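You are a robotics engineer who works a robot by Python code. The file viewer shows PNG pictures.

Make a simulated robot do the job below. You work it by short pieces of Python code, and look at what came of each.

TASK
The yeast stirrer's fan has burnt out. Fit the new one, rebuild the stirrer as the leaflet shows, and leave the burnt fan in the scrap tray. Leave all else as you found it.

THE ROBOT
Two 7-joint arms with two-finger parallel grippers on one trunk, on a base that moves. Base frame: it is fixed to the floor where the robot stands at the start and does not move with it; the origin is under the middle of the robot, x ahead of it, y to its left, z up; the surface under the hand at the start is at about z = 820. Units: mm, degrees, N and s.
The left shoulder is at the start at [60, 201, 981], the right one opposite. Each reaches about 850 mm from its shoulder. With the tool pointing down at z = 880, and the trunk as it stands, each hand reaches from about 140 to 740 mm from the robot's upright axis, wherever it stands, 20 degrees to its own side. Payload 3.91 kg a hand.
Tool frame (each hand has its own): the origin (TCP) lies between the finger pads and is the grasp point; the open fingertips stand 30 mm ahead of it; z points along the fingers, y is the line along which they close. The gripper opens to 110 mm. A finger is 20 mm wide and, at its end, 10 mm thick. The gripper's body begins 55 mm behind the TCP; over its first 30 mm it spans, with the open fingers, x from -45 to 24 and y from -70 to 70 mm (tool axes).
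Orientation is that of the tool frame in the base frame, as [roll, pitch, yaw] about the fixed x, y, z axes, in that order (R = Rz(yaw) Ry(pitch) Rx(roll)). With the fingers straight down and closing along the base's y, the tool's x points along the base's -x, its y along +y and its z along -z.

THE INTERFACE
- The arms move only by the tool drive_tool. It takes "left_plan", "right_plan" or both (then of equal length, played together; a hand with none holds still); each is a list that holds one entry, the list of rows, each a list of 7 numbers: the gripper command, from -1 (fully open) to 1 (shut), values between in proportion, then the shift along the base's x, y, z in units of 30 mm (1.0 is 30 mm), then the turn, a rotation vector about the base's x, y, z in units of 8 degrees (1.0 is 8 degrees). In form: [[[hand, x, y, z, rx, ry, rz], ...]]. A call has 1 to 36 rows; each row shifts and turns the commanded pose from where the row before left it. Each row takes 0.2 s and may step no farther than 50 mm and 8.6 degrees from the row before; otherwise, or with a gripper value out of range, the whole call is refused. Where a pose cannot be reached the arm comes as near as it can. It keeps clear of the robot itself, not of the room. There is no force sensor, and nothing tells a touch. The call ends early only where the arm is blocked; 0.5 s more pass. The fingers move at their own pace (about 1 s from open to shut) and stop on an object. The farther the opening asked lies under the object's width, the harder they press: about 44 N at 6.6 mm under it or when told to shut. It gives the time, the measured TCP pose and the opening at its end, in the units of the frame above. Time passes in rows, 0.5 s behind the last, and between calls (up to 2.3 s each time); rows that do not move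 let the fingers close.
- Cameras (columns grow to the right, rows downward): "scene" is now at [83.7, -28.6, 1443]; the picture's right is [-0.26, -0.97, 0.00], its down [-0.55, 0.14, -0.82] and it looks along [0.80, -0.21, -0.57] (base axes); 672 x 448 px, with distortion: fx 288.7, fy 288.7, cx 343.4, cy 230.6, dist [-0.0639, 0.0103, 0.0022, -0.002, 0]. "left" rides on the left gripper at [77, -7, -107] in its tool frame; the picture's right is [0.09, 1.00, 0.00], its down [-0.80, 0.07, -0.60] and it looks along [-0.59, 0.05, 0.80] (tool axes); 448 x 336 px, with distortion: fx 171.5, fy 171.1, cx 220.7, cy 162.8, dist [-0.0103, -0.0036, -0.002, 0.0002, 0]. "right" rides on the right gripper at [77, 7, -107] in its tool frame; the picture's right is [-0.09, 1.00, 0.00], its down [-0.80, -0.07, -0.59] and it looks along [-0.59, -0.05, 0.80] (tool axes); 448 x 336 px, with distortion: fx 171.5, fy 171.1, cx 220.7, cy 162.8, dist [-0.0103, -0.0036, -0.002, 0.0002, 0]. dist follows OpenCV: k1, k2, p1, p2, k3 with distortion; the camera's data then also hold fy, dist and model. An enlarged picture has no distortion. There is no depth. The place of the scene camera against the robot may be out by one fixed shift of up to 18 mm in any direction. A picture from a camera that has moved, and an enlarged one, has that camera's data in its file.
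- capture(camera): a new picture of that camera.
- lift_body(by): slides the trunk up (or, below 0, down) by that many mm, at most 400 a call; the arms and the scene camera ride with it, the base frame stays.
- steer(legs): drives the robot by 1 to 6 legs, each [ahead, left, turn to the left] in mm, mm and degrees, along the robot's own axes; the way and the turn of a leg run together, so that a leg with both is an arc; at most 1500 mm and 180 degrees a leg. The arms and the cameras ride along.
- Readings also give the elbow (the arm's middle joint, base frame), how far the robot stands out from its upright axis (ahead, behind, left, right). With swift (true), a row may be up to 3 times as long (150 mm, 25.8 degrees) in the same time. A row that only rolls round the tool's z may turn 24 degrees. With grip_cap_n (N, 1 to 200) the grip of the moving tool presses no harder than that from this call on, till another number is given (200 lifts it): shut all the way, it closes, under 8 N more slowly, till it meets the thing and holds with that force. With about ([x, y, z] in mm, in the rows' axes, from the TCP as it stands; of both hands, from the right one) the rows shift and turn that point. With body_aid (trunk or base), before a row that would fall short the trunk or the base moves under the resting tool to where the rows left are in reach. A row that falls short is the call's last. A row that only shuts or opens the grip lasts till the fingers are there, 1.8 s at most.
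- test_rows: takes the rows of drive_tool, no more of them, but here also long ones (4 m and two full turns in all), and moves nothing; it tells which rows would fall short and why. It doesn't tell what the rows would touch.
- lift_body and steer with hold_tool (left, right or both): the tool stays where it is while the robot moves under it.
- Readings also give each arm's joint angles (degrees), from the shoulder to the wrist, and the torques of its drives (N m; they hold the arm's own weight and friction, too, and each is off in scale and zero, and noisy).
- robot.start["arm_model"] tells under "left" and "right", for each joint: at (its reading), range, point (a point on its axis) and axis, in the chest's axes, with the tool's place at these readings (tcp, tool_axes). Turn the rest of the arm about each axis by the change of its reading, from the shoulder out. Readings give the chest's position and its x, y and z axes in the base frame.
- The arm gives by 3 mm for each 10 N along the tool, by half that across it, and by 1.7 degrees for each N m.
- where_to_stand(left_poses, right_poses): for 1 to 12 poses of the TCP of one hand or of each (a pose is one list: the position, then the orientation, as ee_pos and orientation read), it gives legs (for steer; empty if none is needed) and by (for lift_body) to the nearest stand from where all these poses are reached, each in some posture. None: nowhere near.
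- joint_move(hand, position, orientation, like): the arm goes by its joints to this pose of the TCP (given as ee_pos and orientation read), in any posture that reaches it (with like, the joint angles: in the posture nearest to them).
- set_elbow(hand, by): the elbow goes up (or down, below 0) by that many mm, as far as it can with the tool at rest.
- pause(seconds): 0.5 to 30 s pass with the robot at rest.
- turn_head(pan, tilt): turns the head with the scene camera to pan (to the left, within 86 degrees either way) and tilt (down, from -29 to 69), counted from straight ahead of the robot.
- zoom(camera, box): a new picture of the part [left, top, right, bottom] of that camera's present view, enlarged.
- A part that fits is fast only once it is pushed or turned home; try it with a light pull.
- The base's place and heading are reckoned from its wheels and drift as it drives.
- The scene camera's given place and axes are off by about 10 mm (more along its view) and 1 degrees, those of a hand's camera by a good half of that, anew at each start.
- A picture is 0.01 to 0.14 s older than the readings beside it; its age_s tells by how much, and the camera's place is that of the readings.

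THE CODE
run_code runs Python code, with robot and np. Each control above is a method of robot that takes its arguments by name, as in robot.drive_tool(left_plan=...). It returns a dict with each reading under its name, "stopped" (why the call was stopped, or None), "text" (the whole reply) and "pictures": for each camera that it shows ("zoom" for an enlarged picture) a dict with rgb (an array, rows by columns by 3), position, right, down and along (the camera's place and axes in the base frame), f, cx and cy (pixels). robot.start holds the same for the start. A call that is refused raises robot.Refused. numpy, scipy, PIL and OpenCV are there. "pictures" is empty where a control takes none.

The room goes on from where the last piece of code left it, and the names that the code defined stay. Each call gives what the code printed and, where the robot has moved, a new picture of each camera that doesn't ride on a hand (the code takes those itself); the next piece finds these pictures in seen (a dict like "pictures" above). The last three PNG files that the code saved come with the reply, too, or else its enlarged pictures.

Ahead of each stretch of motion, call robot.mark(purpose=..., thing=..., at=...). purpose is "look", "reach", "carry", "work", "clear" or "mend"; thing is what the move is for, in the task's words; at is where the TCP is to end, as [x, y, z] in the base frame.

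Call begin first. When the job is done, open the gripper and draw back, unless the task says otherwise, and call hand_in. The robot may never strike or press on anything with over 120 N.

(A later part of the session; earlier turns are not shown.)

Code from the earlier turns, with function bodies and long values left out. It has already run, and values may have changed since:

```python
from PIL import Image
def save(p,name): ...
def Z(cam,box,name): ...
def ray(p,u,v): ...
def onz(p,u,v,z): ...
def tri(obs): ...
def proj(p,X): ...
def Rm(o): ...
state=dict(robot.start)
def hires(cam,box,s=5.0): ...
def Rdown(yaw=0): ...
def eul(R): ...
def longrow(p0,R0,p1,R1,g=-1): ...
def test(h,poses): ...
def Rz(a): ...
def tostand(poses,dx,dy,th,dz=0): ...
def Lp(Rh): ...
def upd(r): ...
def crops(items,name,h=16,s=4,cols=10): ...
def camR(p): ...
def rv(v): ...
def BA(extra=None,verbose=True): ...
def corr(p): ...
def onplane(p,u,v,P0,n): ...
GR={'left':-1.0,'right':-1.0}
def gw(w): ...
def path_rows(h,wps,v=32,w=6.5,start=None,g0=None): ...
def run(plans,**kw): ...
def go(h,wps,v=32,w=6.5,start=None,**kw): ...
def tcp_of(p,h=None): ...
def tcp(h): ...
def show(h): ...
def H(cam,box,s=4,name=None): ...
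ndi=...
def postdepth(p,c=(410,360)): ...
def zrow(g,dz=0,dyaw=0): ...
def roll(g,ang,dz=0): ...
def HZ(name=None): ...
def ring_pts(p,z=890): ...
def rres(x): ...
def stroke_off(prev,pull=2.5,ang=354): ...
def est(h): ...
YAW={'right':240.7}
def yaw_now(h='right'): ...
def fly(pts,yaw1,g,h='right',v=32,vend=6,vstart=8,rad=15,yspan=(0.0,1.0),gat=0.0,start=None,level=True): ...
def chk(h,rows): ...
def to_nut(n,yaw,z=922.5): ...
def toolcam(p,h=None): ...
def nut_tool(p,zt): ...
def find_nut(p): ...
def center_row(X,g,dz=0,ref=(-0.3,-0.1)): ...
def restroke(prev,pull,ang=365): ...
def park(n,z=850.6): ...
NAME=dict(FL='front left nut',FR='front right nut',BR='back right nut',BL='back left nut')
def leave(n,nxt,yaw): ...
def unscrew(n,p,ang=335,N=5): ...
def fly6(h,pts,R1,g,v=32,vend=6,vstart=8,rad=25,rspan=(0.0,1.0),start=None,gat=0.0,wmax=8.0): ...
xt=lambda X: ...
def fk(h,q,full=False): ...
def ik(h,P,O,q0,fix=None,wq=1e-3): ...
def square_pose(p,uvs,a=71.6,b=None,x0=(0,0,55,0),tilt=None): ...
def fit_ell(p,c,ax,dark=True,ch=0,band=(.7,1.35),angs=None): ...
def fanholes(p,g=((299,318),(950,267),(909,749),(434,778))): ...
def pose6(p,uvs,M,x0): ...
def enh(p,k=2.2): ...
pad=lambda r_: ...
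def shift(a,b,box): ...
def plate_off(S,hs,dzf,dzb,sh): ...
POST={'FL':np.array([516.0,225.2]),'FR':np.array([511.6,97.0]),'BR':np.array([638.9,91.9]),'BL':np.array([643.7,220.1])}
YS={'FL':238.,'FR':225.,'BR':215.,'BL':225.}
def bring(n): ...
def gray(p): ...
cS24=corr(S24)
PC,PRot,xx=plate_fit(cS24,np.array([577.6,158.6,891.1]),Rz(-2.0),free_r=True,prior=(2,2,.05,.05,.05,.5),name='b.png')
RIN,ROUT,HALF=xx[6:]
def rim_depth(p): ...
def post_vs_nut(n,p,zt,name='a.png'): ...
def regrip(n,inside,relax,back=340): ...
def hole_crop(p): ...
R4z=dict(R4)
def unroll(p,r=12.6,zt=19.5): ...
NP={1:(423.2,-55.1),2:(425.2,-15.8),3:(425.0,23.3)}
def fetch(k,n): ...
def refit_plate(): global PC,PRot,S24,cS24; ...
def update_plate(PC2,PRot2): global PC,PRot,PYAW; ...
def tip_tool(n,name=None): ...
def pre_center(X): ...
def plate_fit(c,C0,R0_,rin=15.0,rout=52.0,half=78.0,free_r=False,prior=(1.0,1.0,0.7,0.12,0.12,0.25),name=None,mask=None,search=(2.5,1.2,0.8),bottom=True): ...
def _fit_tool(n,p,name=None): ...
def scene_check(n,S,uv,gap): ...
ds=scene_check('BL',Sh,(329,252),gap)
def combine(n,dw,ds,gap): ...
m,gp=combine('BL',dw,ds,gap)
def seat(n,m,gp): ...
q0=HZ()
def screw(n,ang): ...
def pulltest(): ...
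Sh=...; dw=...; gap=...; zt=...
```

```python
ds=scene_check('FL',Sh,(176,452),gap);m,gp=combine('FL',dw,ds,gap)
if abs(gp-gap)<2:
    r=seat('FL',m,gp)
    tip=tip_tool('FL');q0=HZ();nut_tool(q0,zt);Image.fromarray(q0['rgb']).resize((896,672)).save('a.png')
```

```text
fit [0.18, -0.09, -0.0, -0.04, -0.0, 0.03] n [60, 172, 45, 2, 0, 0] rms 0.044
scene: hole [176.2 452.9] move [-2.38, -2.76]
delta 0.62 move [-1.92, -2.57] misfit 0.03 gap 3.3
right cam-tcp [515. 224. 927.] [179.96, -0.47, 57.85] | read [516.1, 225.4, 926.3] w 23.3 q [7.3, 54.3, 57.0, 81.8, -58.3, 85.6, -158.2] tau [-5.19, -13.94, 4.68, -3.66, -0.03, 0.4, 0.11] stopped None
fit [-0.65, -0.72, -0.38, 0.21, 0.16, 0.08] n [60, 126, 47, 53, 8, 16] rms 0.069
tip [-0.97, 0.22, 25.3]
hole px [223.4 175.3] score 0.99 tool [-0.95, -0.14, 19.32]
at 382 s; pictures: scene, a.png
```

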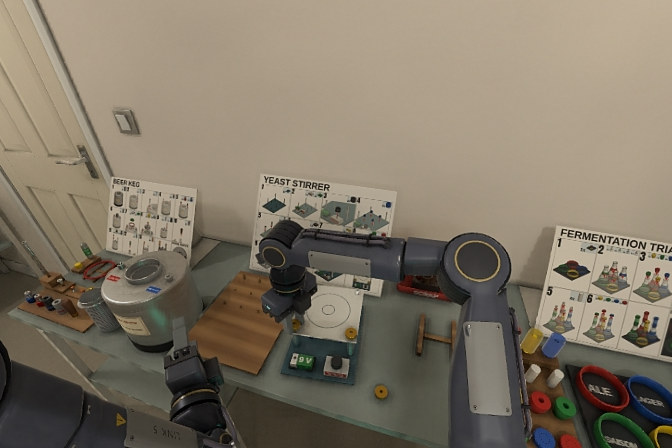

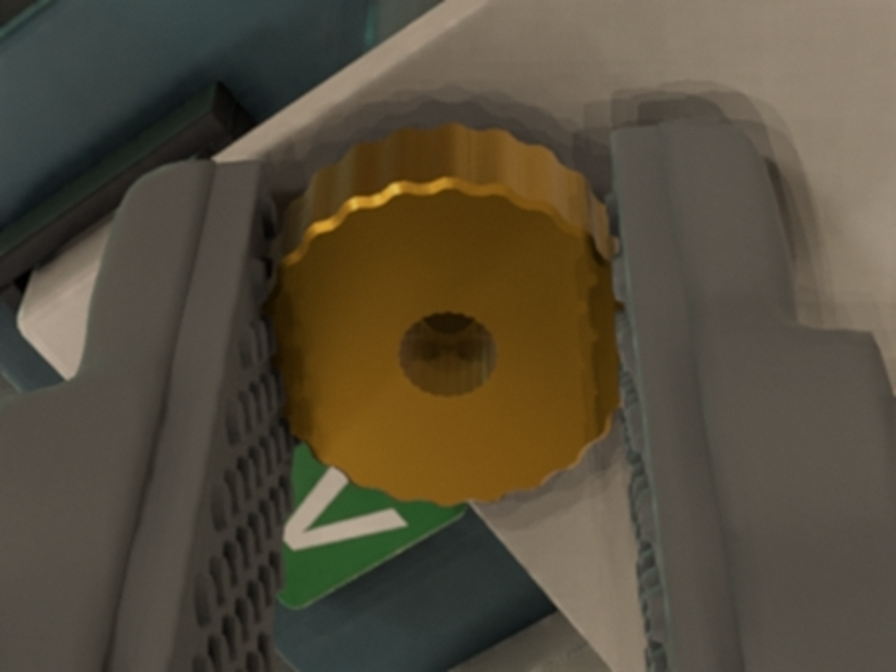

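```python
seq=screw('FL',335)
Sy=H('scene',[275,255,375,385],8,'b.png')
```

```text
15 rows: every row is in reach
right cam-tcp [516.8 224.4 925.2] [179.87, -0.08, 82.64] | read [515.8, 225.6, 924.7] w 23.3 q [-30.7, 41.6, -9.0, 81.5, -13.7, 65.8, 149.2] tau [-5.11, -12.66, 2.15, -5.52, 0.21, -0.22, 0.07] stopped None
right cam-tcp [516.1 226.1 926.7] [179.9, 0.17, 58.02] | read [515.2, 224.9, 926.5] w 35.4 q [7.2, 54.7, 57.2, 81.4, -58.5, 86.2, -158.5] tau [-4.95, -15.13, 5.75, -3.75, -0.03, -0.25, 0.02] stopped None
fit [-0.62, 0.34, -0.49, 0.06, 0.11, 0.29] n [60, 115, 48, 56, 15, 18] rms 0.069
tip [-0.82, -0.09, 25.6]
hole px [221.3 170.1] score 0.98 tool [-0.46, -0.4, 19.93]
right cam-tcp [515.5 224.4 925.2] [179.68, -0.29, 82.27] | read [516.0, 224.6, 925.0] w 25.0 q [-30.1, 41.2, -8.1, 82.0, -14.3, 65.4, 149.9] tau [-4.25, -12.3, 0.87, -3.83, 0.03, 0.46, 0.11] stopped None
right cam-tcp [515.2 223.8 923.9] [179.8, 0.06, 58.04] | read [515.8, 223.4, 923.5] w 35.0 q [7.4, 54.8, 57.2, 81.7, -58.8, 86.0, -158.4] tau [-5.82, -14.81, 5.95, -3.65, -0.03, -0.21, 0.05] stopped None
fit [-0.7, -0.69, -1.39, 0.11, 0.05, 0.47] n [60, 112, 46, 56, 13, 15] rms 0.067
tip [-0.41, -0.62, 23.59]
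hole px [217. 172.] score 0.98 tool [-0.05, -0.94, 18.85]
centering by [-0.47, 0.83, -0.0]
right cam-tcp [515.4 224.8 923.9] [179.93, -0.06, 82.36] | read [516.0, 223.7, 923.4] w 23.4 q [-29.8, 41.6, -7.6, 81.6, -14.6, 65.9, 150.1] tau [-6.0, -11.95, 2.54, -6.04, 0.56, -0.57, 0.14] stopped None
right cam-tcp [516.2 226.3 924.7] [179.81, 0.06, 57.79] | read [514.5, 225.9, 924.2] w 35.3 q [6.8, 54.7, 56.5, 81.4, -58.3, 85.9, -158.2] tau [-6.12, -15.53, 5.84, -3.53, 0.02, -0.14, 0.06] stopped None
fit [-0.27, 0.33, -0.57, 0.19, 0.12, 0.34] n [60, 112, 44, 53, 13, 15] rms 0.066
tip [-1.14, 0.81, 23.37]
hole px [227.9 172.5] score 0.98 tool [-0.71, 0.5, 19.56]
right cam-tcp [516.7 225.6 923.2] [-179.97, -0.36, 82.59] | read [515.3, 225.3, 922.7] w 24.5 q [-29.3, 41.6, -7.1, 81.8, -14.7, 65.5, 150.0] tau [-5.17, -12.13, 3.08, -4.45, 0.5, 0.07, 0.1] stopped None
right cam-tcp [515.2 226.4 921.9] [179.77, -0.04, 57.78] | read [515.0, 225.6, 922.7] w 34.7 q [7.5, 55.3, 57.6, 81.7, -59.3, 86.0, -157.8] tau [-5.62, -15.31, 5.66, -3.89, 0.06, -0.14, 0.08] stopped None
fit [-0.38, 0.71, -0.76, 0.15, 0.15, 0.75] n [60, 110, 43, 51, 13, 16] rms 0.071
tip [-1.31, 0.48, 21.43]
hole px [225.4 177.3] score 0.99 tool [-0.82, 0.16, 18.55]
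centering by [0.04, -0.41, 0.0]
right cam-tcp [515.1 223.7 923.7] [180.0, -0.05, -82.35] | read [515.3, 225.7, 923.3] w 24.7 q [-4.3, 45.8, 33.9, 81.5, -42.4, 75.6, -26.8] tau [-5.44, -14.45, 4.45, -3.74, 0.51, 0.4, 0.25] stopped None
1480 0.25
right cam-tcp [515.2 224.9 924. ] [-179.79, 0.02, -100.39] | read [515.2, 225.3, 923.0] w 24.4 q [-6.5, 44.8, 30.0, 81.6, -39.9, 74.1, -10.1] tau [-5.83, -13.83, 4.63, -3.81, 0.45, -0.05, 0.13] stopped None
1498 0.13
right cam-tcp [514.6 224.9 924.2] [179.81, -0.19, -117.93] | read [515.4, 225.4, 923.0] w 23.6 q [-8.6, 44.1, 26.3, 81.3, -37.0, 73.2, 5.4] tau [-4.63, -14.66, 4.26, -5.25, 0.28, 0.13, 0.15] stopped None
1516 0.15
right cam-tcp [515.5 225.7 923.4] [179.82, -0.34, -136.35] | read [515.6, 225.1, 923.2] w 24.9 q [-10.2, 43.7, 23.5, 81.2, -35.1, 72.5, 22.6] tau [-5.3, -14.67, 3.81, -5.73, 0.1, -0.26, 0.19] stopped None
1534 0.19
right cam-tcp [515.4 225.3 923.2] [179.97, -0.25, -154.59] | read [515.6, 225.4, 923.3] w 23.6 q [-12.8, 42.9, 19.4, 81.4, -32.5, 71.2, 39.2] tau [-5.71, -14.62, 4.57, -5.65, 0.25, -0.07, -0.09] stopped None
1552 -0.09
right cam-tcp [516.9 225.4 923.3] [-179.82, -0.38, -171.77] | read [515.3, 225.5, 923.3] w 24.3 q [-15.2, 42.5, 15.5, 81.3, -29.8, 70.4, 54.6] tau [-5.27, -14.65, 3.8, -6.03, 0.29, -0.46, 0.23] stopped None
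1570 0.23
right cam-tcp [514.5 225.3 923. ] [179.9, -0.13, 169.63] | read [514.4, 225.0, 923.4] w 24.3 q [-17.9, 41.8, 11.1, 81.8, -27.1, 68.9, 71.6] tau [-4.54, -14.97, 2.25, -5.25, -0.14, 0.35, 0.14] stopped None
1588 0.14
right cam-tcp [514.7 226.3 924. ] [179.74, -0.28, 152.28] | read [514.1, 225.5, 923.5] w 23.6 q [-19.1, 41.6, 9.2, 81.6, -25.6, 68.5, 88.0] tau [-3.99, -14.62, 1.97, -6.16, -0.33, -0.01, 0.32] stopped None
1606 0.32
right cam-tcp [515.3 225.2 924.1] [179.92, -0.37, 133.93] | read [515.0, 224.9, 923.5] w 24.8 q [-21.7, 41.3, 4.9, 81.7, -22.7, 67.5, 104.2] tau [-5.02, -14.43, 2.45, -5.03, 0.28, 0.51, 0.23] stopped None
at 426 s; pictures: scene, a.png, b.png
```

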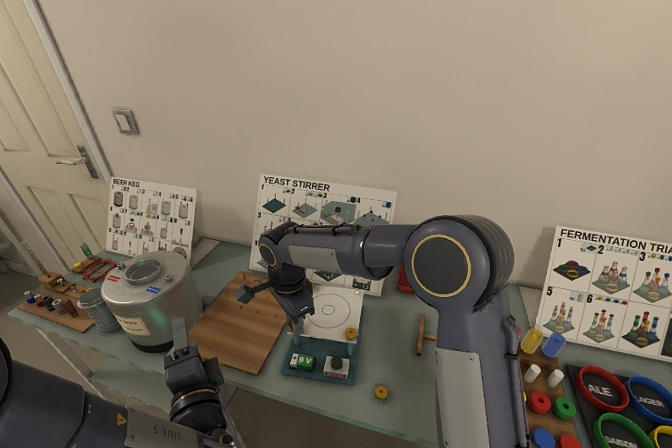

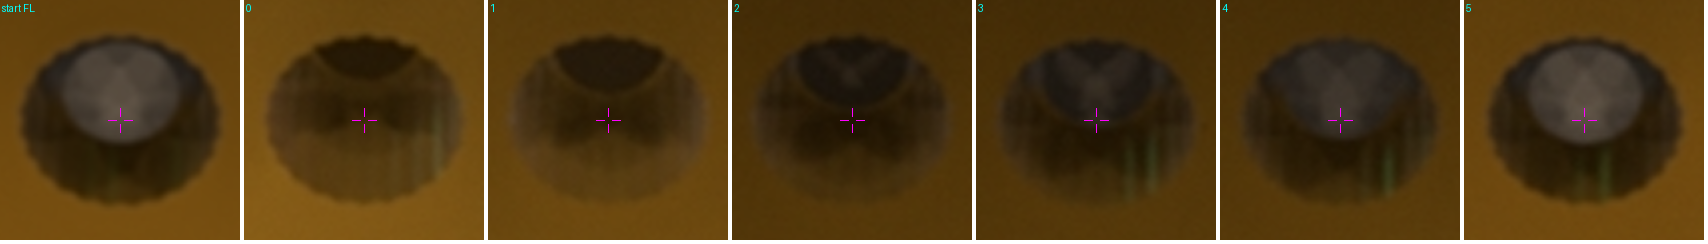

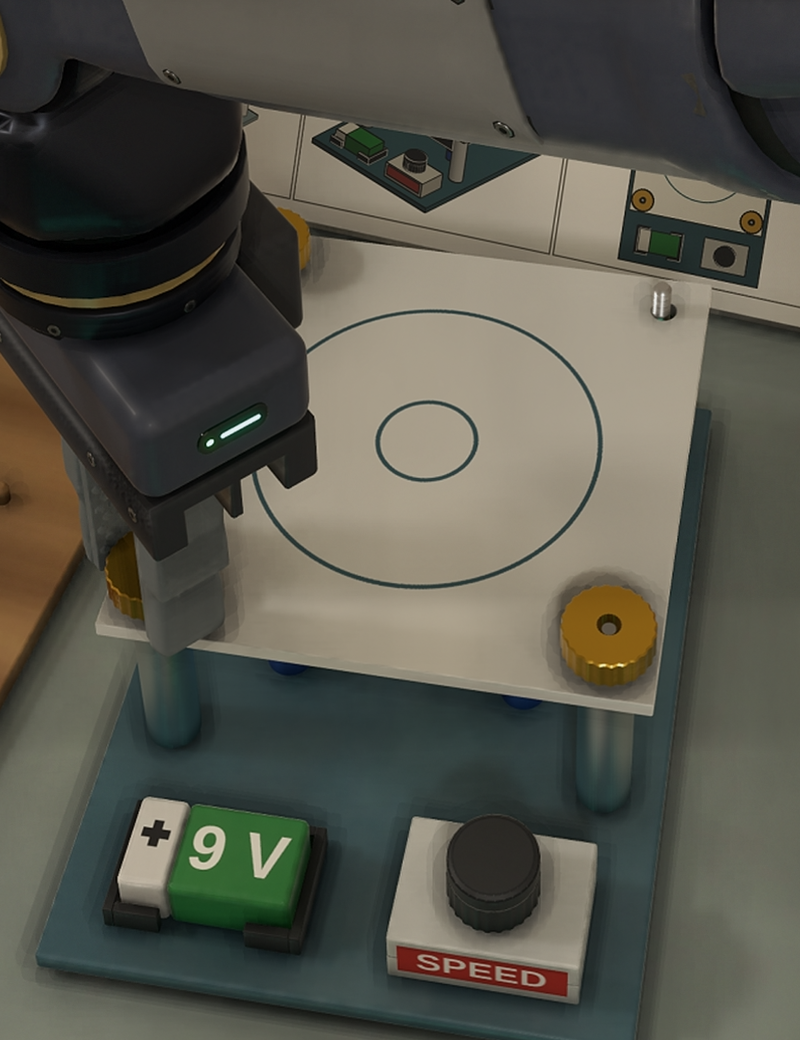

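```python
print(est('right'))
print(YAW, POST, YS, NP)
```

```text
(array([515.1, 225.1, 923.8]), array([[-0.7,  0.7, -0. ],
       [ 0.7,  0.7,  0. ],
       [ 0. ,  0. , -1. ]]))
{'right': -46.0} {'FL': array([516. , 225.2]), 'FR': array([511.6,  97. ]), 'BR': array([638.9,  91.9]), 'BL': array([643.7, 220.1])} {'FL': 238.0, 'FR': 225.0, 'BR': 215.0, 'BL': 225.0} {1: (423.2, -55.1), 2: (425.2, -15.8), 3: (425.0, 23.3)}
at 426 s; pictures: none, as the robot has not moved
```

```python
robot.mark(purpose='work',thing=NAME['FL'],at=[*POST['FL'],925.4])
ok=pulltest();print(ok)
```

```text
right cam-tcp [515.2 225.2 924.1] [179.93, -0.42, 133.98] | read [515.0, 224.9, 923.6] w 25.3 q [-21.7, 41.3, 4.9, 81.7, -22.6, 67.6, 104.1] tau [-4.85, -15.91, 2.79, -5.78, -0.14, 0.23, -0.08] stopped None
post edge 5.75 5.5
True
at 427 s; pictures: scene, c.png
```

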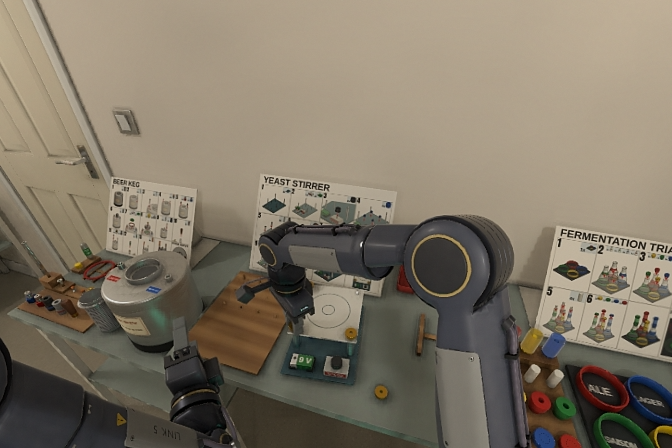

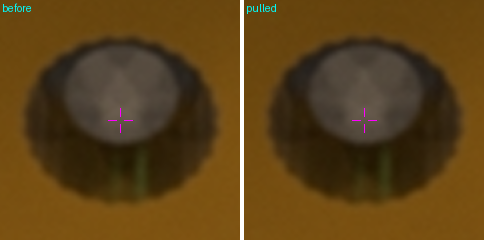

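```python
X=fetch(3,'FL');print(X)
```

```text
right cam-tcp [515.  224.6 924.9] [-179.93, -0.02, 134.36] | read [515.5, 223.3, 925.0] w 40.0 q [-21.8, 41.5, 4.8, 81.4, -22.9, 68.0, 103.8] tau [-4.96, -13.36, 2.89, -6.03, 0.03, -0.05, 0.0] stopped None
21 rows: every row is in reach
right cam-tcp [423.5  22.6 849.6] [179.71, 0.01, -90.01] | read [424.1, 23.1, 850.0] w 40.0 q [11.8, 19.0, 21.6, 126.9, -38.7, 45.9, -29.3] tau [-3.02, -8.5, 2.21, -3.53, -0.03, -0.18, 0.12] stopped None
hole px [217.3 182.2] score 0.97 tool [-1.79, -1.08, 18.99]
[-1.8 -1.1 19. ]
at 432 s; pictures: scene, a.png
```

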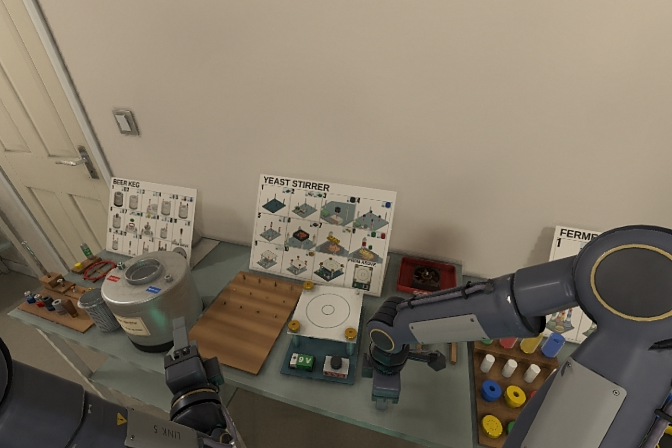

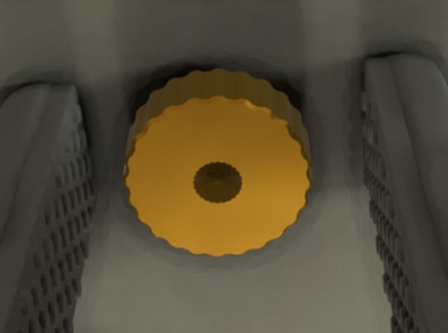

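```python
pre_center(X); zt=bring('BR')
tip=tip_tool('BR','a.png'); Xn=nut_tool(HZ(),zt); dw=est('right')[1]@np.r_[(tip-Xn)[:2],0]; gap=tip[2]-zt-12
print(dw,gap,zt)
Sh=H('scene',[275,255,375,340],10,'b.png')
```

```text
centering by [0.98, 1.09, -0.0]
right cam-tcp [426.6  24.5 851.7] [179.78, -0.02, -89.95] | read [425.8, 25.3, 849.6] w 40.0 q [11.6, 19.3, 21.7, 126.4, -38.6, 46.2, -29.2] tau [-3.5, -8.6, 3.1, -4.17, 0.09, -0.02, 0.01] stopped None
right cam-tcp [425.4  25.3 850.9] [179.51, -0.01, -89.54] | read [425.6, 25.2, 849.5] w 23.6 q [11.7, 19.3, 21.8, 126.4, -38.4, 46.3, -29.9] tau [-3.09, -8.65, 2.67, -4.34, 0.04, -0.12, 0.07] stopped None
hole px [223.2 170.6] score 0.98 tool [-0.38, -0.11, 19.62]
19 rows: every row is in reach
right cam-tcp [638.6  91.1 937.3] [179.76, -0.15, 34.69] | read [639.8, 91.6, 936.5] w 23.6 q [16.5, 44.7, 40.5, 71.1, -47.2, 82.3, -165.9] tau [-5.91, -16.48, 5.19, -4.98, 0.03, -0.13, 0.1] stopped None
["right joints allow a turn about the tool's z of: [360.0, -10.0]"]
fit [-0.64, 0.03, -0.65, 0.02, -0.12, -0.03] n [60, 139, 65, 47, 27, 5] rms 0.089
tip [-0.19, -1.09, 36.13]
hole px [223.4 170.5] score 0.98 tool [-0.37, -0.09, 19.62]
[-0.4  0.9 -0. ] 4.510895676143342 19.62076623964049
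at 438 s; pictures: scene, a.png, b.png
```

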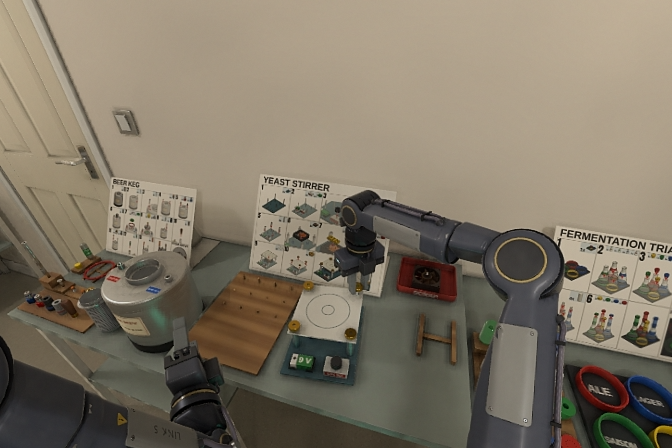

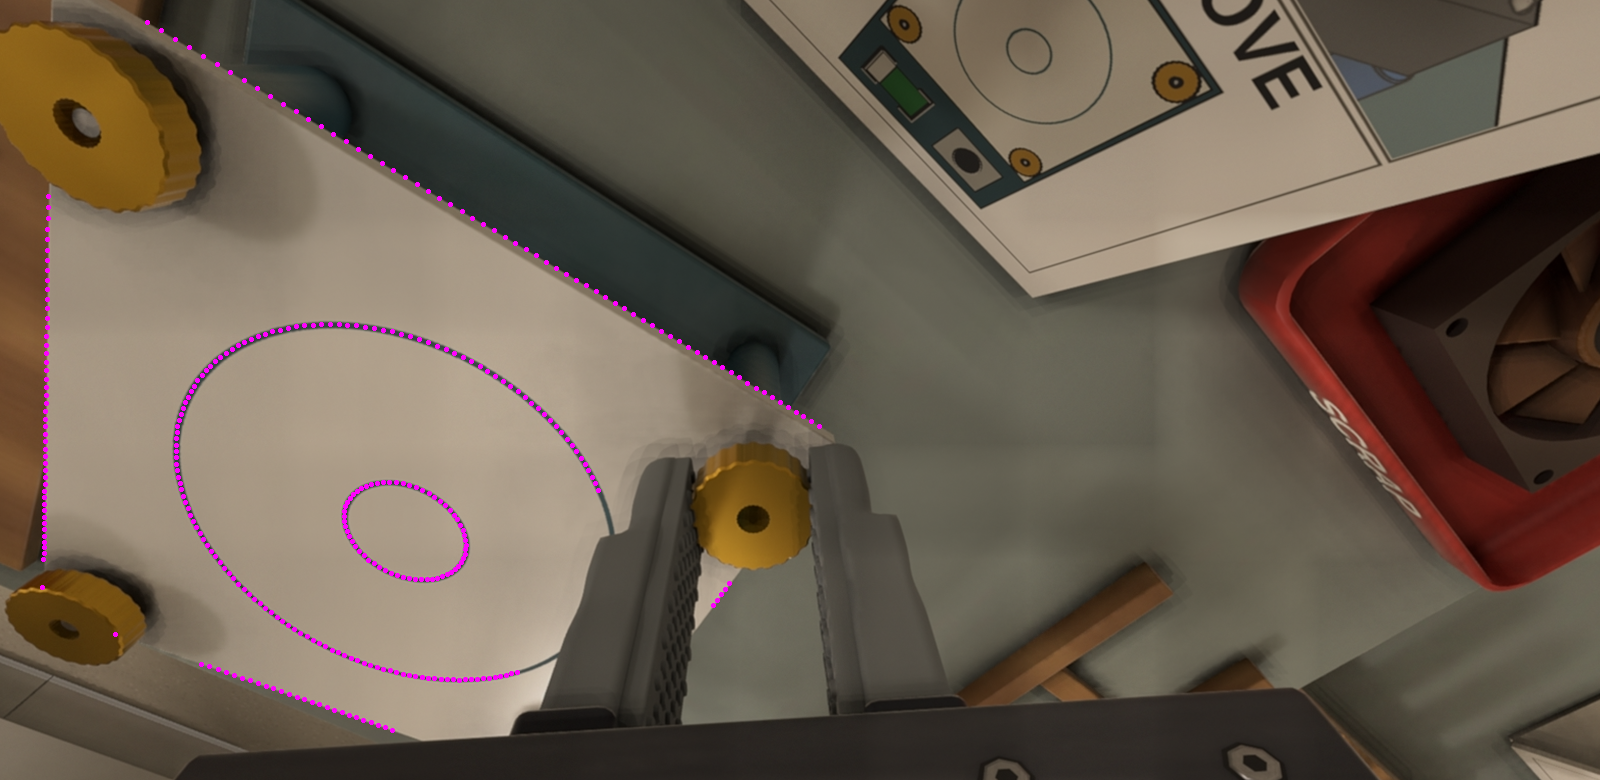

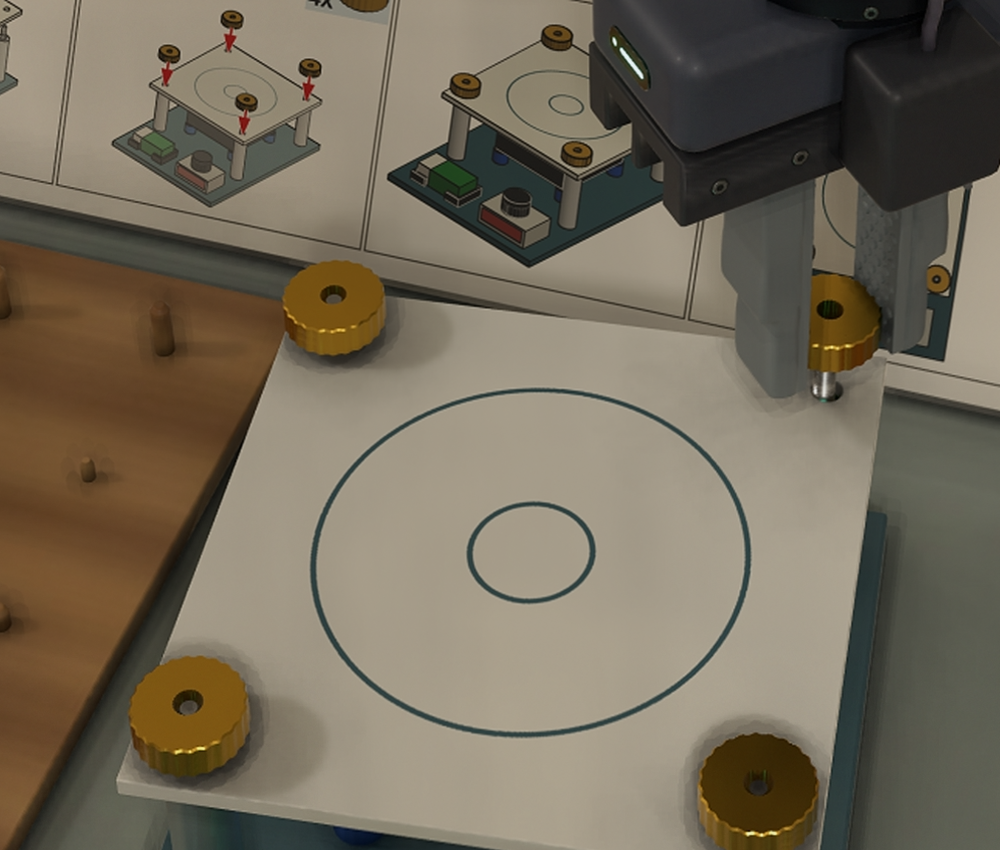

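```python
ds=scene_check('BR',Sh,(829,310),gap); m,gp=combine('BR',dw,ds,gap)
```

```text
fit [0.03, -0.11, 0.0, 0.04, 0.05, 0.01] n [60, 180, 41, 49, 0, 0] rms 0.058
scene: hole [829.6 309.4] move [-1.41, 0.58]
delta 0.68 move [-0.75, 0.65] misfit 0.09 gap 5.2
at 438 s; pictures: none, as the robot has not moved
```

```python
r=seat('BR',m,gp)
p=HZ('a.png');print(nut_tool(p,zt))
crops([('start FL',R4z,hole_crop(R4z)),('now',p,hole_crop(p))],'b.png',h=30,s=4,cols=2)
Sh=H('scene',[335,265,385,310],12,'c.png')
```

```text
right cam-tcp [638.1  92.  926.4] [179.67, 0.14, 34.66] | read [637.6, 91.1, 926.2] w 23.6 q [16.6, 45.6, 40.0, 71.7, -47.6, 81.2, -165.5] tau [-6.27, -14.45, 4.6, -5.28, -0.1, -0.88, 0.03] stopped None
hole px [223.1 170.7] score 0.97 tool [-0.39, -0.13, 19.62]
[-0.4 -0.1 19.6]
at 439 s; pictures: scene, a.png, b.png, c.png
```

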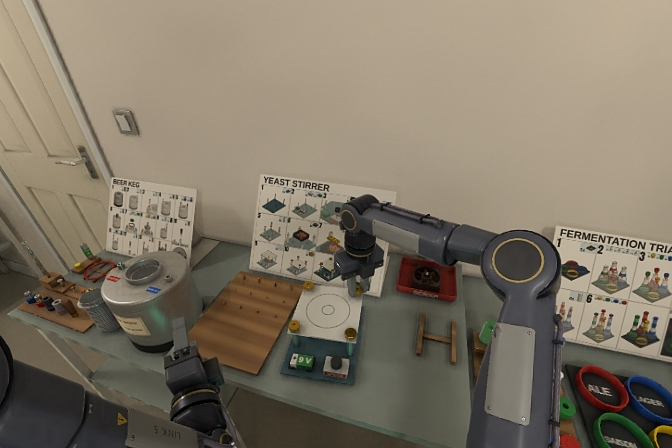

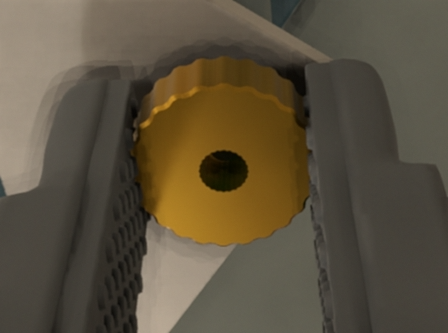

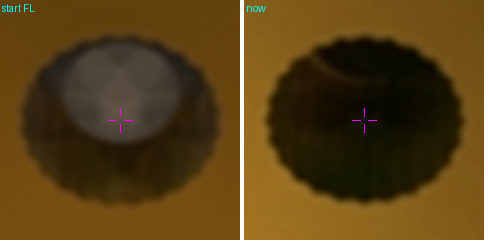

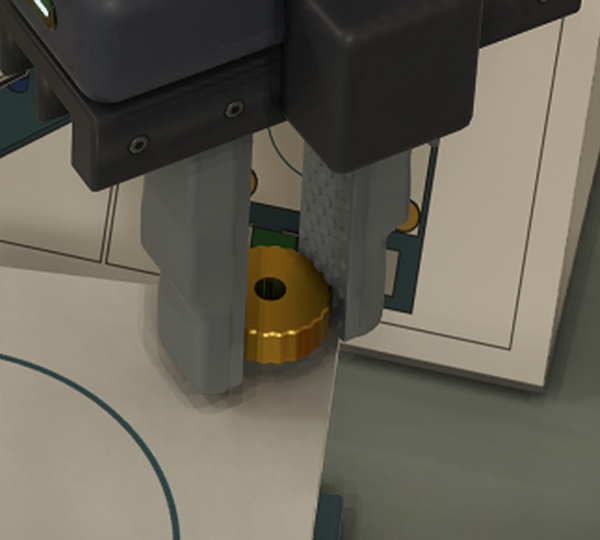

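```python
def screw2(n,ang):
    seq=[HZ()]
    if not chk('right',roll(1,-ang,-ang/360)): return
    r=run({'right':roll(1,-ang,-ang/360)},grip_cap_n=30);YAW['right']-=ang;inside=5.4+ang/360;relax=1.8;turned=ang;seq.append(HZ())
    for i in range(3):
        rows=regrip(n,inside,relax,back=ang)
        r=run({'right':rows+[zrow(1),zrow(1,-.6)]+roll(1,-ang,-ang/360)},grip_cap_n=30);YAW['right']-=ang;inside+=ang/360;relax=.6;turned+=ang
        seq.append(HZ())
        if r['stopped'] or abs(state['right_joint torques'][6])>.35: print('early torque');break
    else:
        rows=regrip(n,inside,0.7,back=ang);a=1480-turned
        r=run({'right':rows+[zrow(1)]+roll(1,-a,-.3)},grip_cap_n=25);YAW['right']-=a;turned+=a
        print(turned,state['right_joint torques'][6])
        seq.append(HZ())
    crops([('start FL',R4z,hole_crop(R4z))]+[(str(i),p,hole_crop(p)) for i,p in enumerate(seq)],'a.png',h=30,s=4,cols=7)
    return seq
robot.mark(purpose='work',thing=NAME['BR'],at=[*POST['BR'],923.5])
seq=screw2('BR',335)
```

```text
15 rows: every row is in reach
right cam-tcp [639.2  90.9 925.3] [179.83, -0.08, 59.86] | read [638.5, 92.0, 925.2] w 23.6 q [-20.2, 42.3, -26.1, 71.9, -3.0, 68.8, 143.1] tau [-5.87, -11.05, 1.04, -5.68, 0.41, -0.6, 0.11] stopped None
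right cam-tcp [638.1  91.4 926.6] [179.74, 0.18, 34.89] | read [638.2, 92.5, 925.1] w 35.0 q [17.1, 45.8, 40.9, 72.0, -48.3, 81.3, -165.3] tau [-5.38, -16.18, 5.05, -4.68, 0.14, -0.26, 0.05] stopped None
fit [-1.98, -0.5, 0.88, 0.04, -0.02, 0.16] n [60, 126, 56, 0, 17, 21] rms 0.077
tip [-0.6, -0.38, 23.7]
hole px [221.3 178.5] score 0.97 tool [-0.63, -0.39, 18.03]
centering by [-0.27, 0.16, -0.0]
right cam-tcp [639.   93.2 927. ] [179.78, -0.22, 59.75] | read [639.2, 92.2, 924.8] w 24.8 q [-20.0, 42.1, -25.6, 72.0, -3.5, 68.6, 143.7] tau [-5.81, -12.51, 0.75, -4.62, 0.32, 0.17, 0.09] stopped None
right cam-tcp [638.9  93.  924.7] [179.96, -0.13, 34.86] | read [639.0, 92.5, 924.3] w 34.5 q [16.7, 45.6, 39.9, 71.8, -47.5, 80.9, -165.7] tau [-6.08, -15.48, 4.59, -4.91, 0.08, -0.12, 0.08] stopped None
fit [-0.68, 0.19, -0.99, 0.07, -0.11, -0.12] n [60, 126, 56, 0, 19, 21] rms 0.085
tip [-0.84, 0.18, 24.15]
hole px [225.7 174.5] score 0.96 tool [-0.92, 0.17, 19.41]
right cam-tcp [640.4  92.4 924.8] [179.8, -0.02, 59.83] | read [639.3, 92.4, 924.1] w 23.4 q [-19.5, 42.1, -24.8, 71.8, -3.9, 68.7, 143.8] tau [-5.03, -12.33, 0.24, -5.42, 0.11, -0.26, 0.09] stopped None
right cam-tcp [638.4  91.2 922.8] [179.73, 0.1, 35.0] | read [638.4, 91.7, 923.2] w 35.3 q [16.9, 45.8, 40.2, 71.9, -47.9, 81.1, -165.7] tau [-5.42, -16.3, 5.08, -4.99, -0.05, -0.12, 0.04] stopped None
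fit [-1.49, -1.17, -0.5, 0.06, -0.11, 0.43] n [60, 125, 56, 0, 16, 22] rms 0.078
tip [-0.16, -0.15, 22.15]
hole px [222.6 174. ] score 0.98 tool [-0.12, -0.16, 18.34]
centering by [0.27, 0.27, -0.0]
right cam-tcp [638.3  91.4 924.5] [179.99, -0.09, 59.71] | read [638.4, 92.2, 923.7] w 24.7 q [-19.4, 42.1, -24.7, 72.0, -4.0, 68.6, 143.9] tau [-5.01, -12.94, 1.13, -5.96, 0.15, -0.24, 0.04] stopped None
right cam-tcp [639.5  92.5 922. ] [179.88, -0.04, 35.07] | read [638.7, 91.4, 922.9] w 34.5 q [17.0, 46.0, 40.5, 71.9, -48.2, 80.9, -165.5] tau [-6.17, -15.69, 5.03, -5.04, -0.03, -0.1, 0.05] stopped None
fit [-1.39, -0.7, -0.88, -0.0, -0.07, 0.12] n [60, 126, 55, 0, 16, 22] rms 0.072
tip [-1.19, -0.4, 21.97]
hole px [221.4 177.3] score 0.97 tool [-1.11, -0.43, 19.09]
right cam-tcp [639.1  92.5 922.5] [179.88, 0.04, -104.53] | read [638.6, 91.3, 922.8] w 24.7 q [4.2, 41.3, 16.2, 71.7, -31.7, 74.0, -34.7] tau [-5.62, -15.82, 3.18, -5.68, -0.01, -0.22, 0.4] stopped None
1480 0.4
at 476 s; pictures: scene, a.png
```

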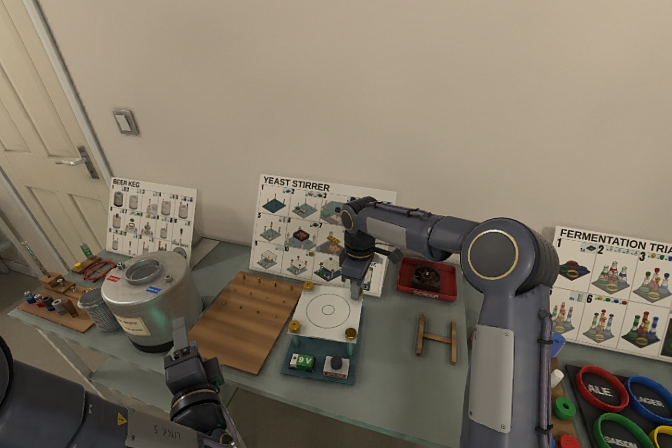

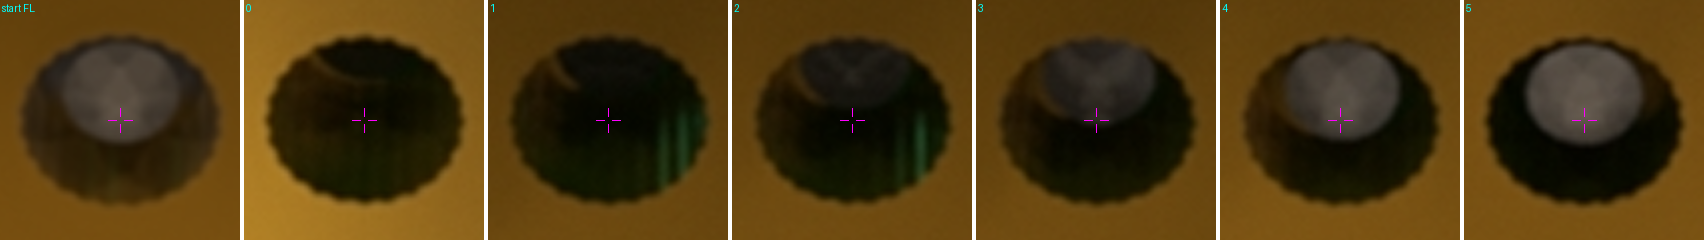

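```python
robot.mark(purpose='work',thing=NAME['BR'],at=[*POST['BR'],924.4])
ok=pulltest();print(ok, YAW, est('left'), GR)
```

```text
right cam-tcp [639.1  92.5 922.6] [179.82, 0.02, -104.56] | read [638.6, 91.3, 922.8] w 24.7 q [4.2, 41.2, 16.2, 71.7, -31.7, 74.1, -34.7] tau [-6.02, -18.17, 3.92, -6.96, -0.09, -0.02, 0.03] stopped None
post edge 5.75 5.75
True {'right': 75.0} (array([385.5, 379.1, 990. ]), array([[-0.6,  0. ,  0.8],
       [ 0.8, -0. ,  0.6],
       [ 0. ,  1. , -0. ]])) {'left': -0.09090909090909083, 'right': 1.0}
at 477 s; pictures: scene, c.png
```

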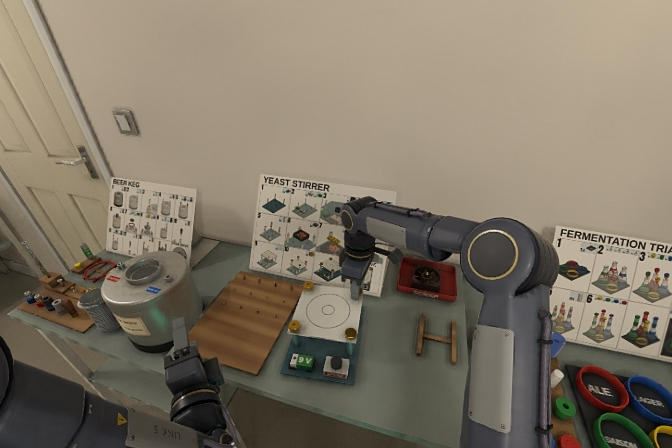

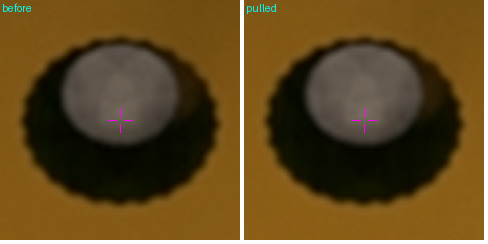

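```python
robot.mark(purpose='clear',thing='rebuilt yeast stirrer',at=[400,-30,990])
p0=est('right')[0]
rows0=[zrow(1,-1.2),zrow(gw(40))]
GR['right']=gw(40)
rows=fly([[p0[0],p0[1],975],[400,-30,990]],75,-1,gat=40,vend=6)
R_=rows0+rows
L_=[[GR['left'] if i<5 else -1,0,0,0,0,0,0] for i in range(len(R_))]
if chk('right',R_):
    r=run({'right':R_,'left':L_})
Sh=H('scene',[240,230,480,400],5,'a.png')
Sh2=H('scene',[270,270,380,390],8,'b.png')
from PIL import Image
Image.fromarray(robot.start['pictures']['scene']['rgb']).save('c.png')
```

```text
16 rows: every row is in reach
right cam-tcp [400.4 -29.3 991.6] [179.8, 0.1, -104.63] | read [400.3, -29.5, 990.2] w 109.9 q [8.0, -7.6, 17.0, 120.4, -18.5, 71.0, -38.1] tau [-1.49, -3.83, 2.14, -6.37, 0.01, -0.02, 0.09] stopped None
left cam-tcp [385.4 379.5 989.1] [89.73, -0.09, 125.92] | read [385.5, 379.3, 990.5] w 110.3 q [-34.2, 32.6, -7.1, 143.8, -138.4, 89.7, 70.9] tau [-2.92, -7.74, 0.54, -2.26, -0.29, 1.04, -0.03] stopped None
at 481 s; pictures: scene, a.png, b.png, c.png
```

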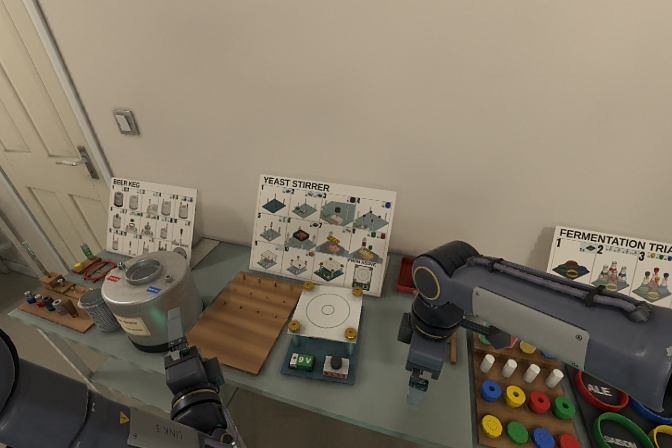

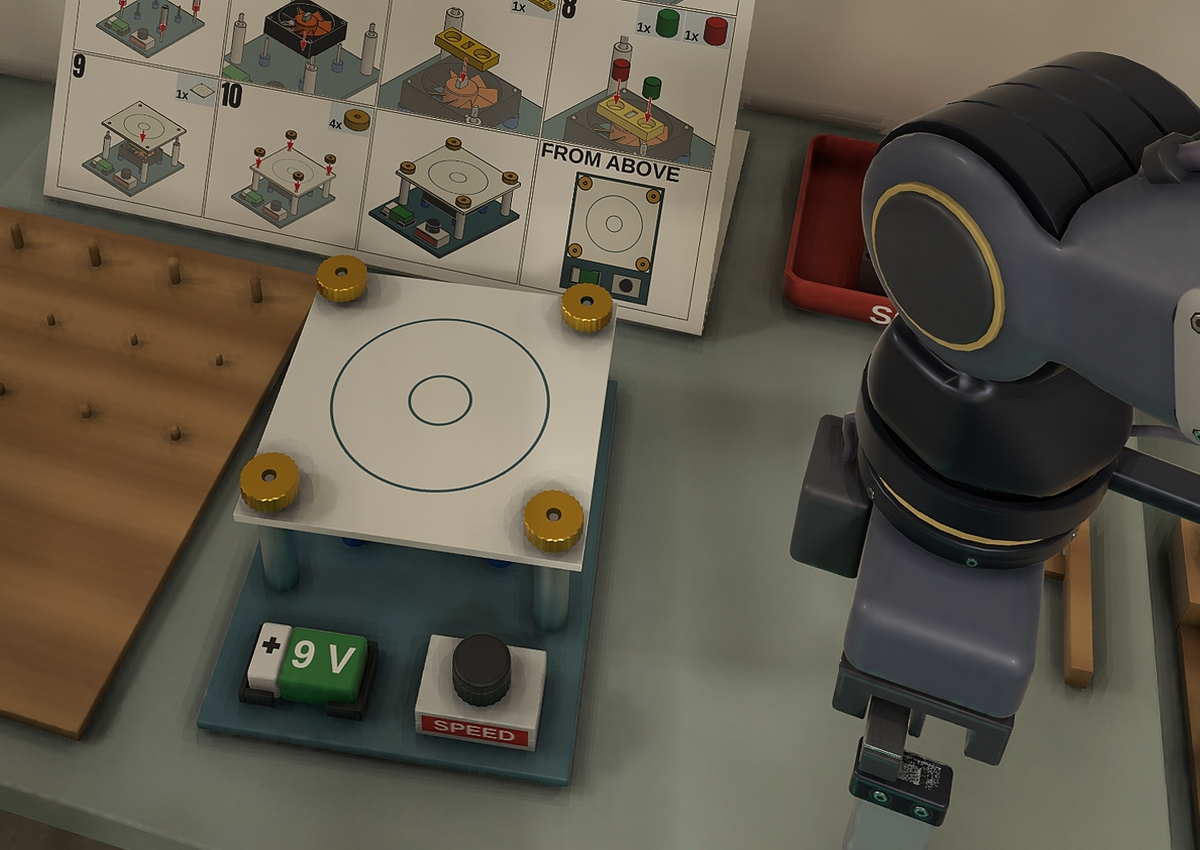

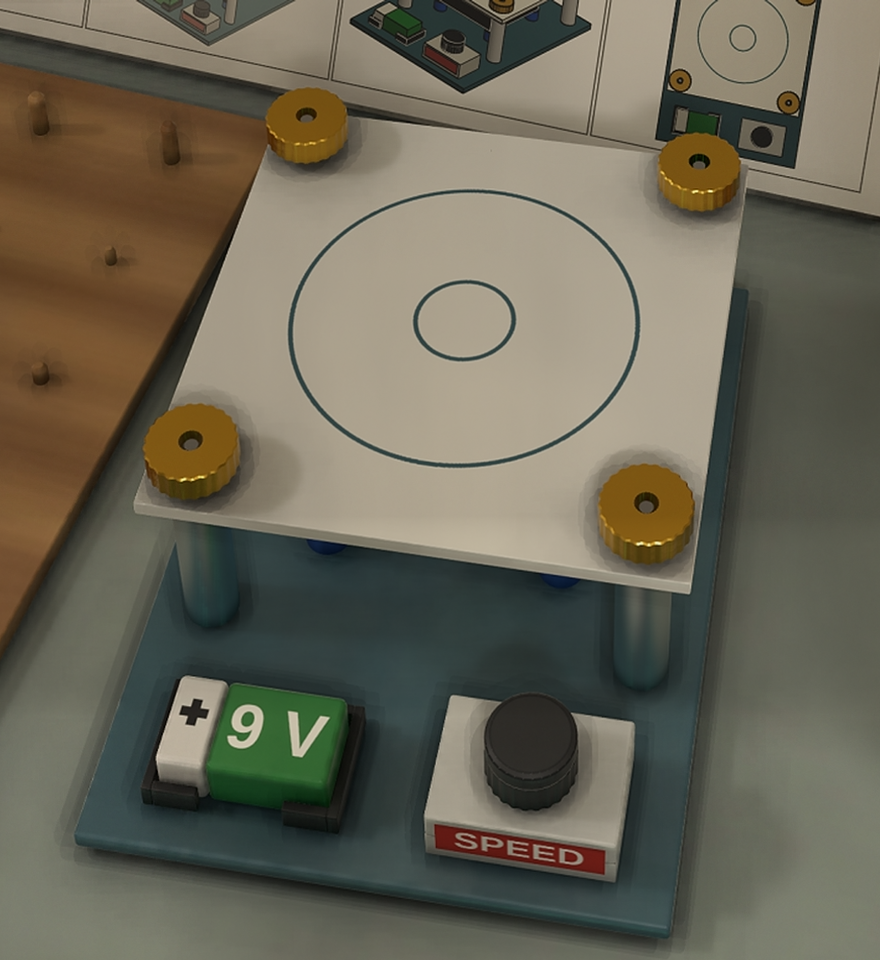

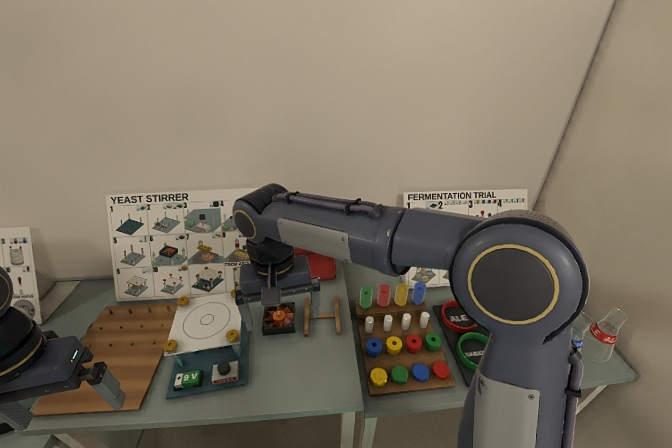

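```python
a=robot.capture(camera='left')['pictures']['left']['rgb'];b=robot.capture(camera='right')['pictures']['right']['rgb']
Image.fromarray(np.hstack([a,b])).resize((1792,672),Image.LANCZOS).save('a.png')
S_=H('scene',[245,165,405,300],7,'b.png')
```

```text
at 481 s; pictures: a.png, b.png
```

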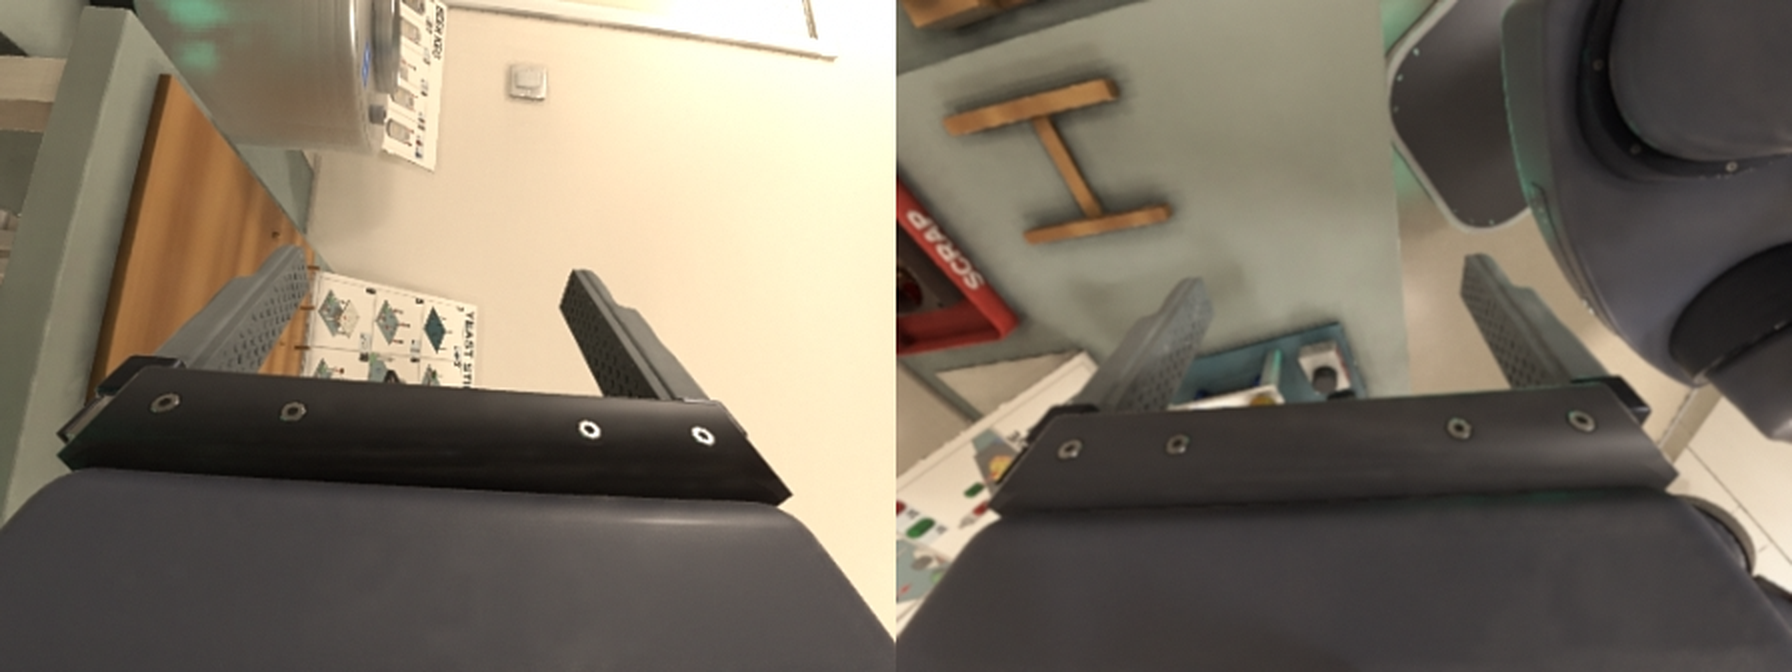

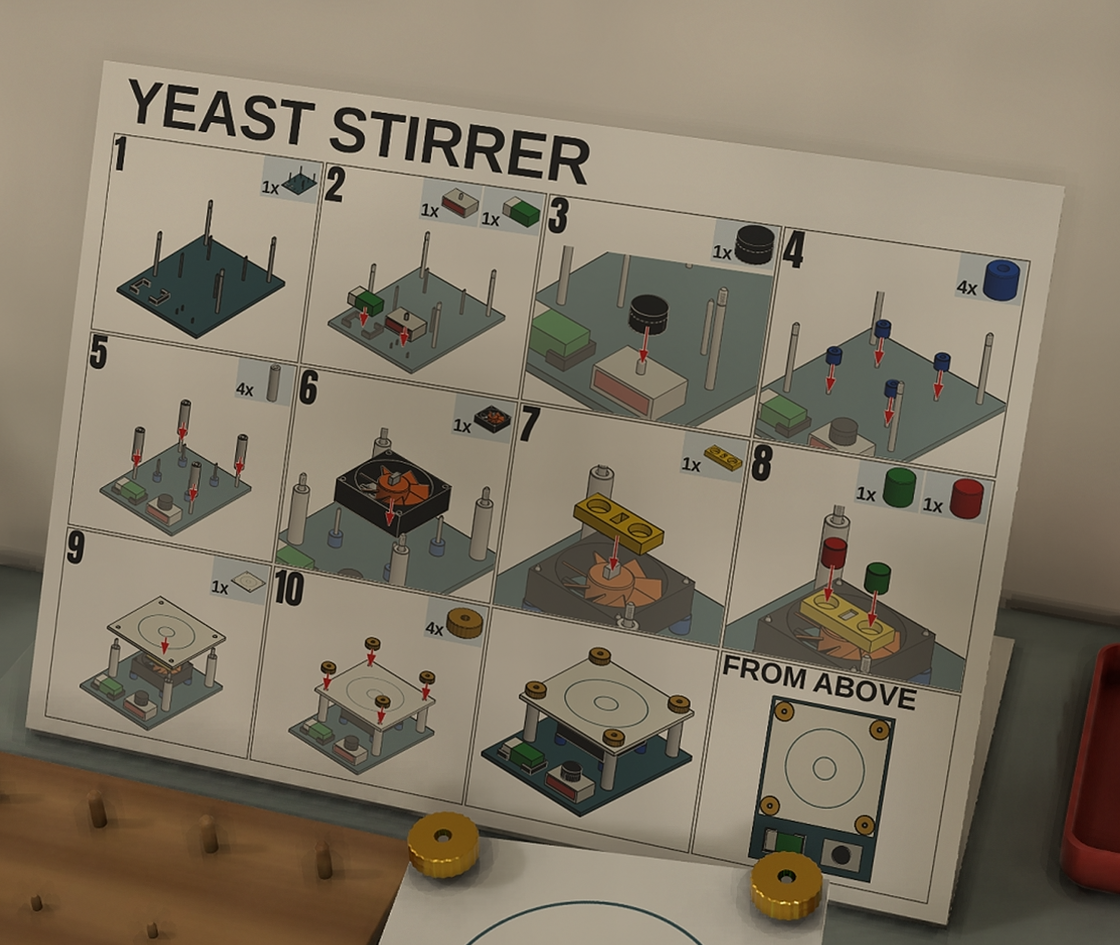

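Request:
hand_in()

```text
Handed in.
```

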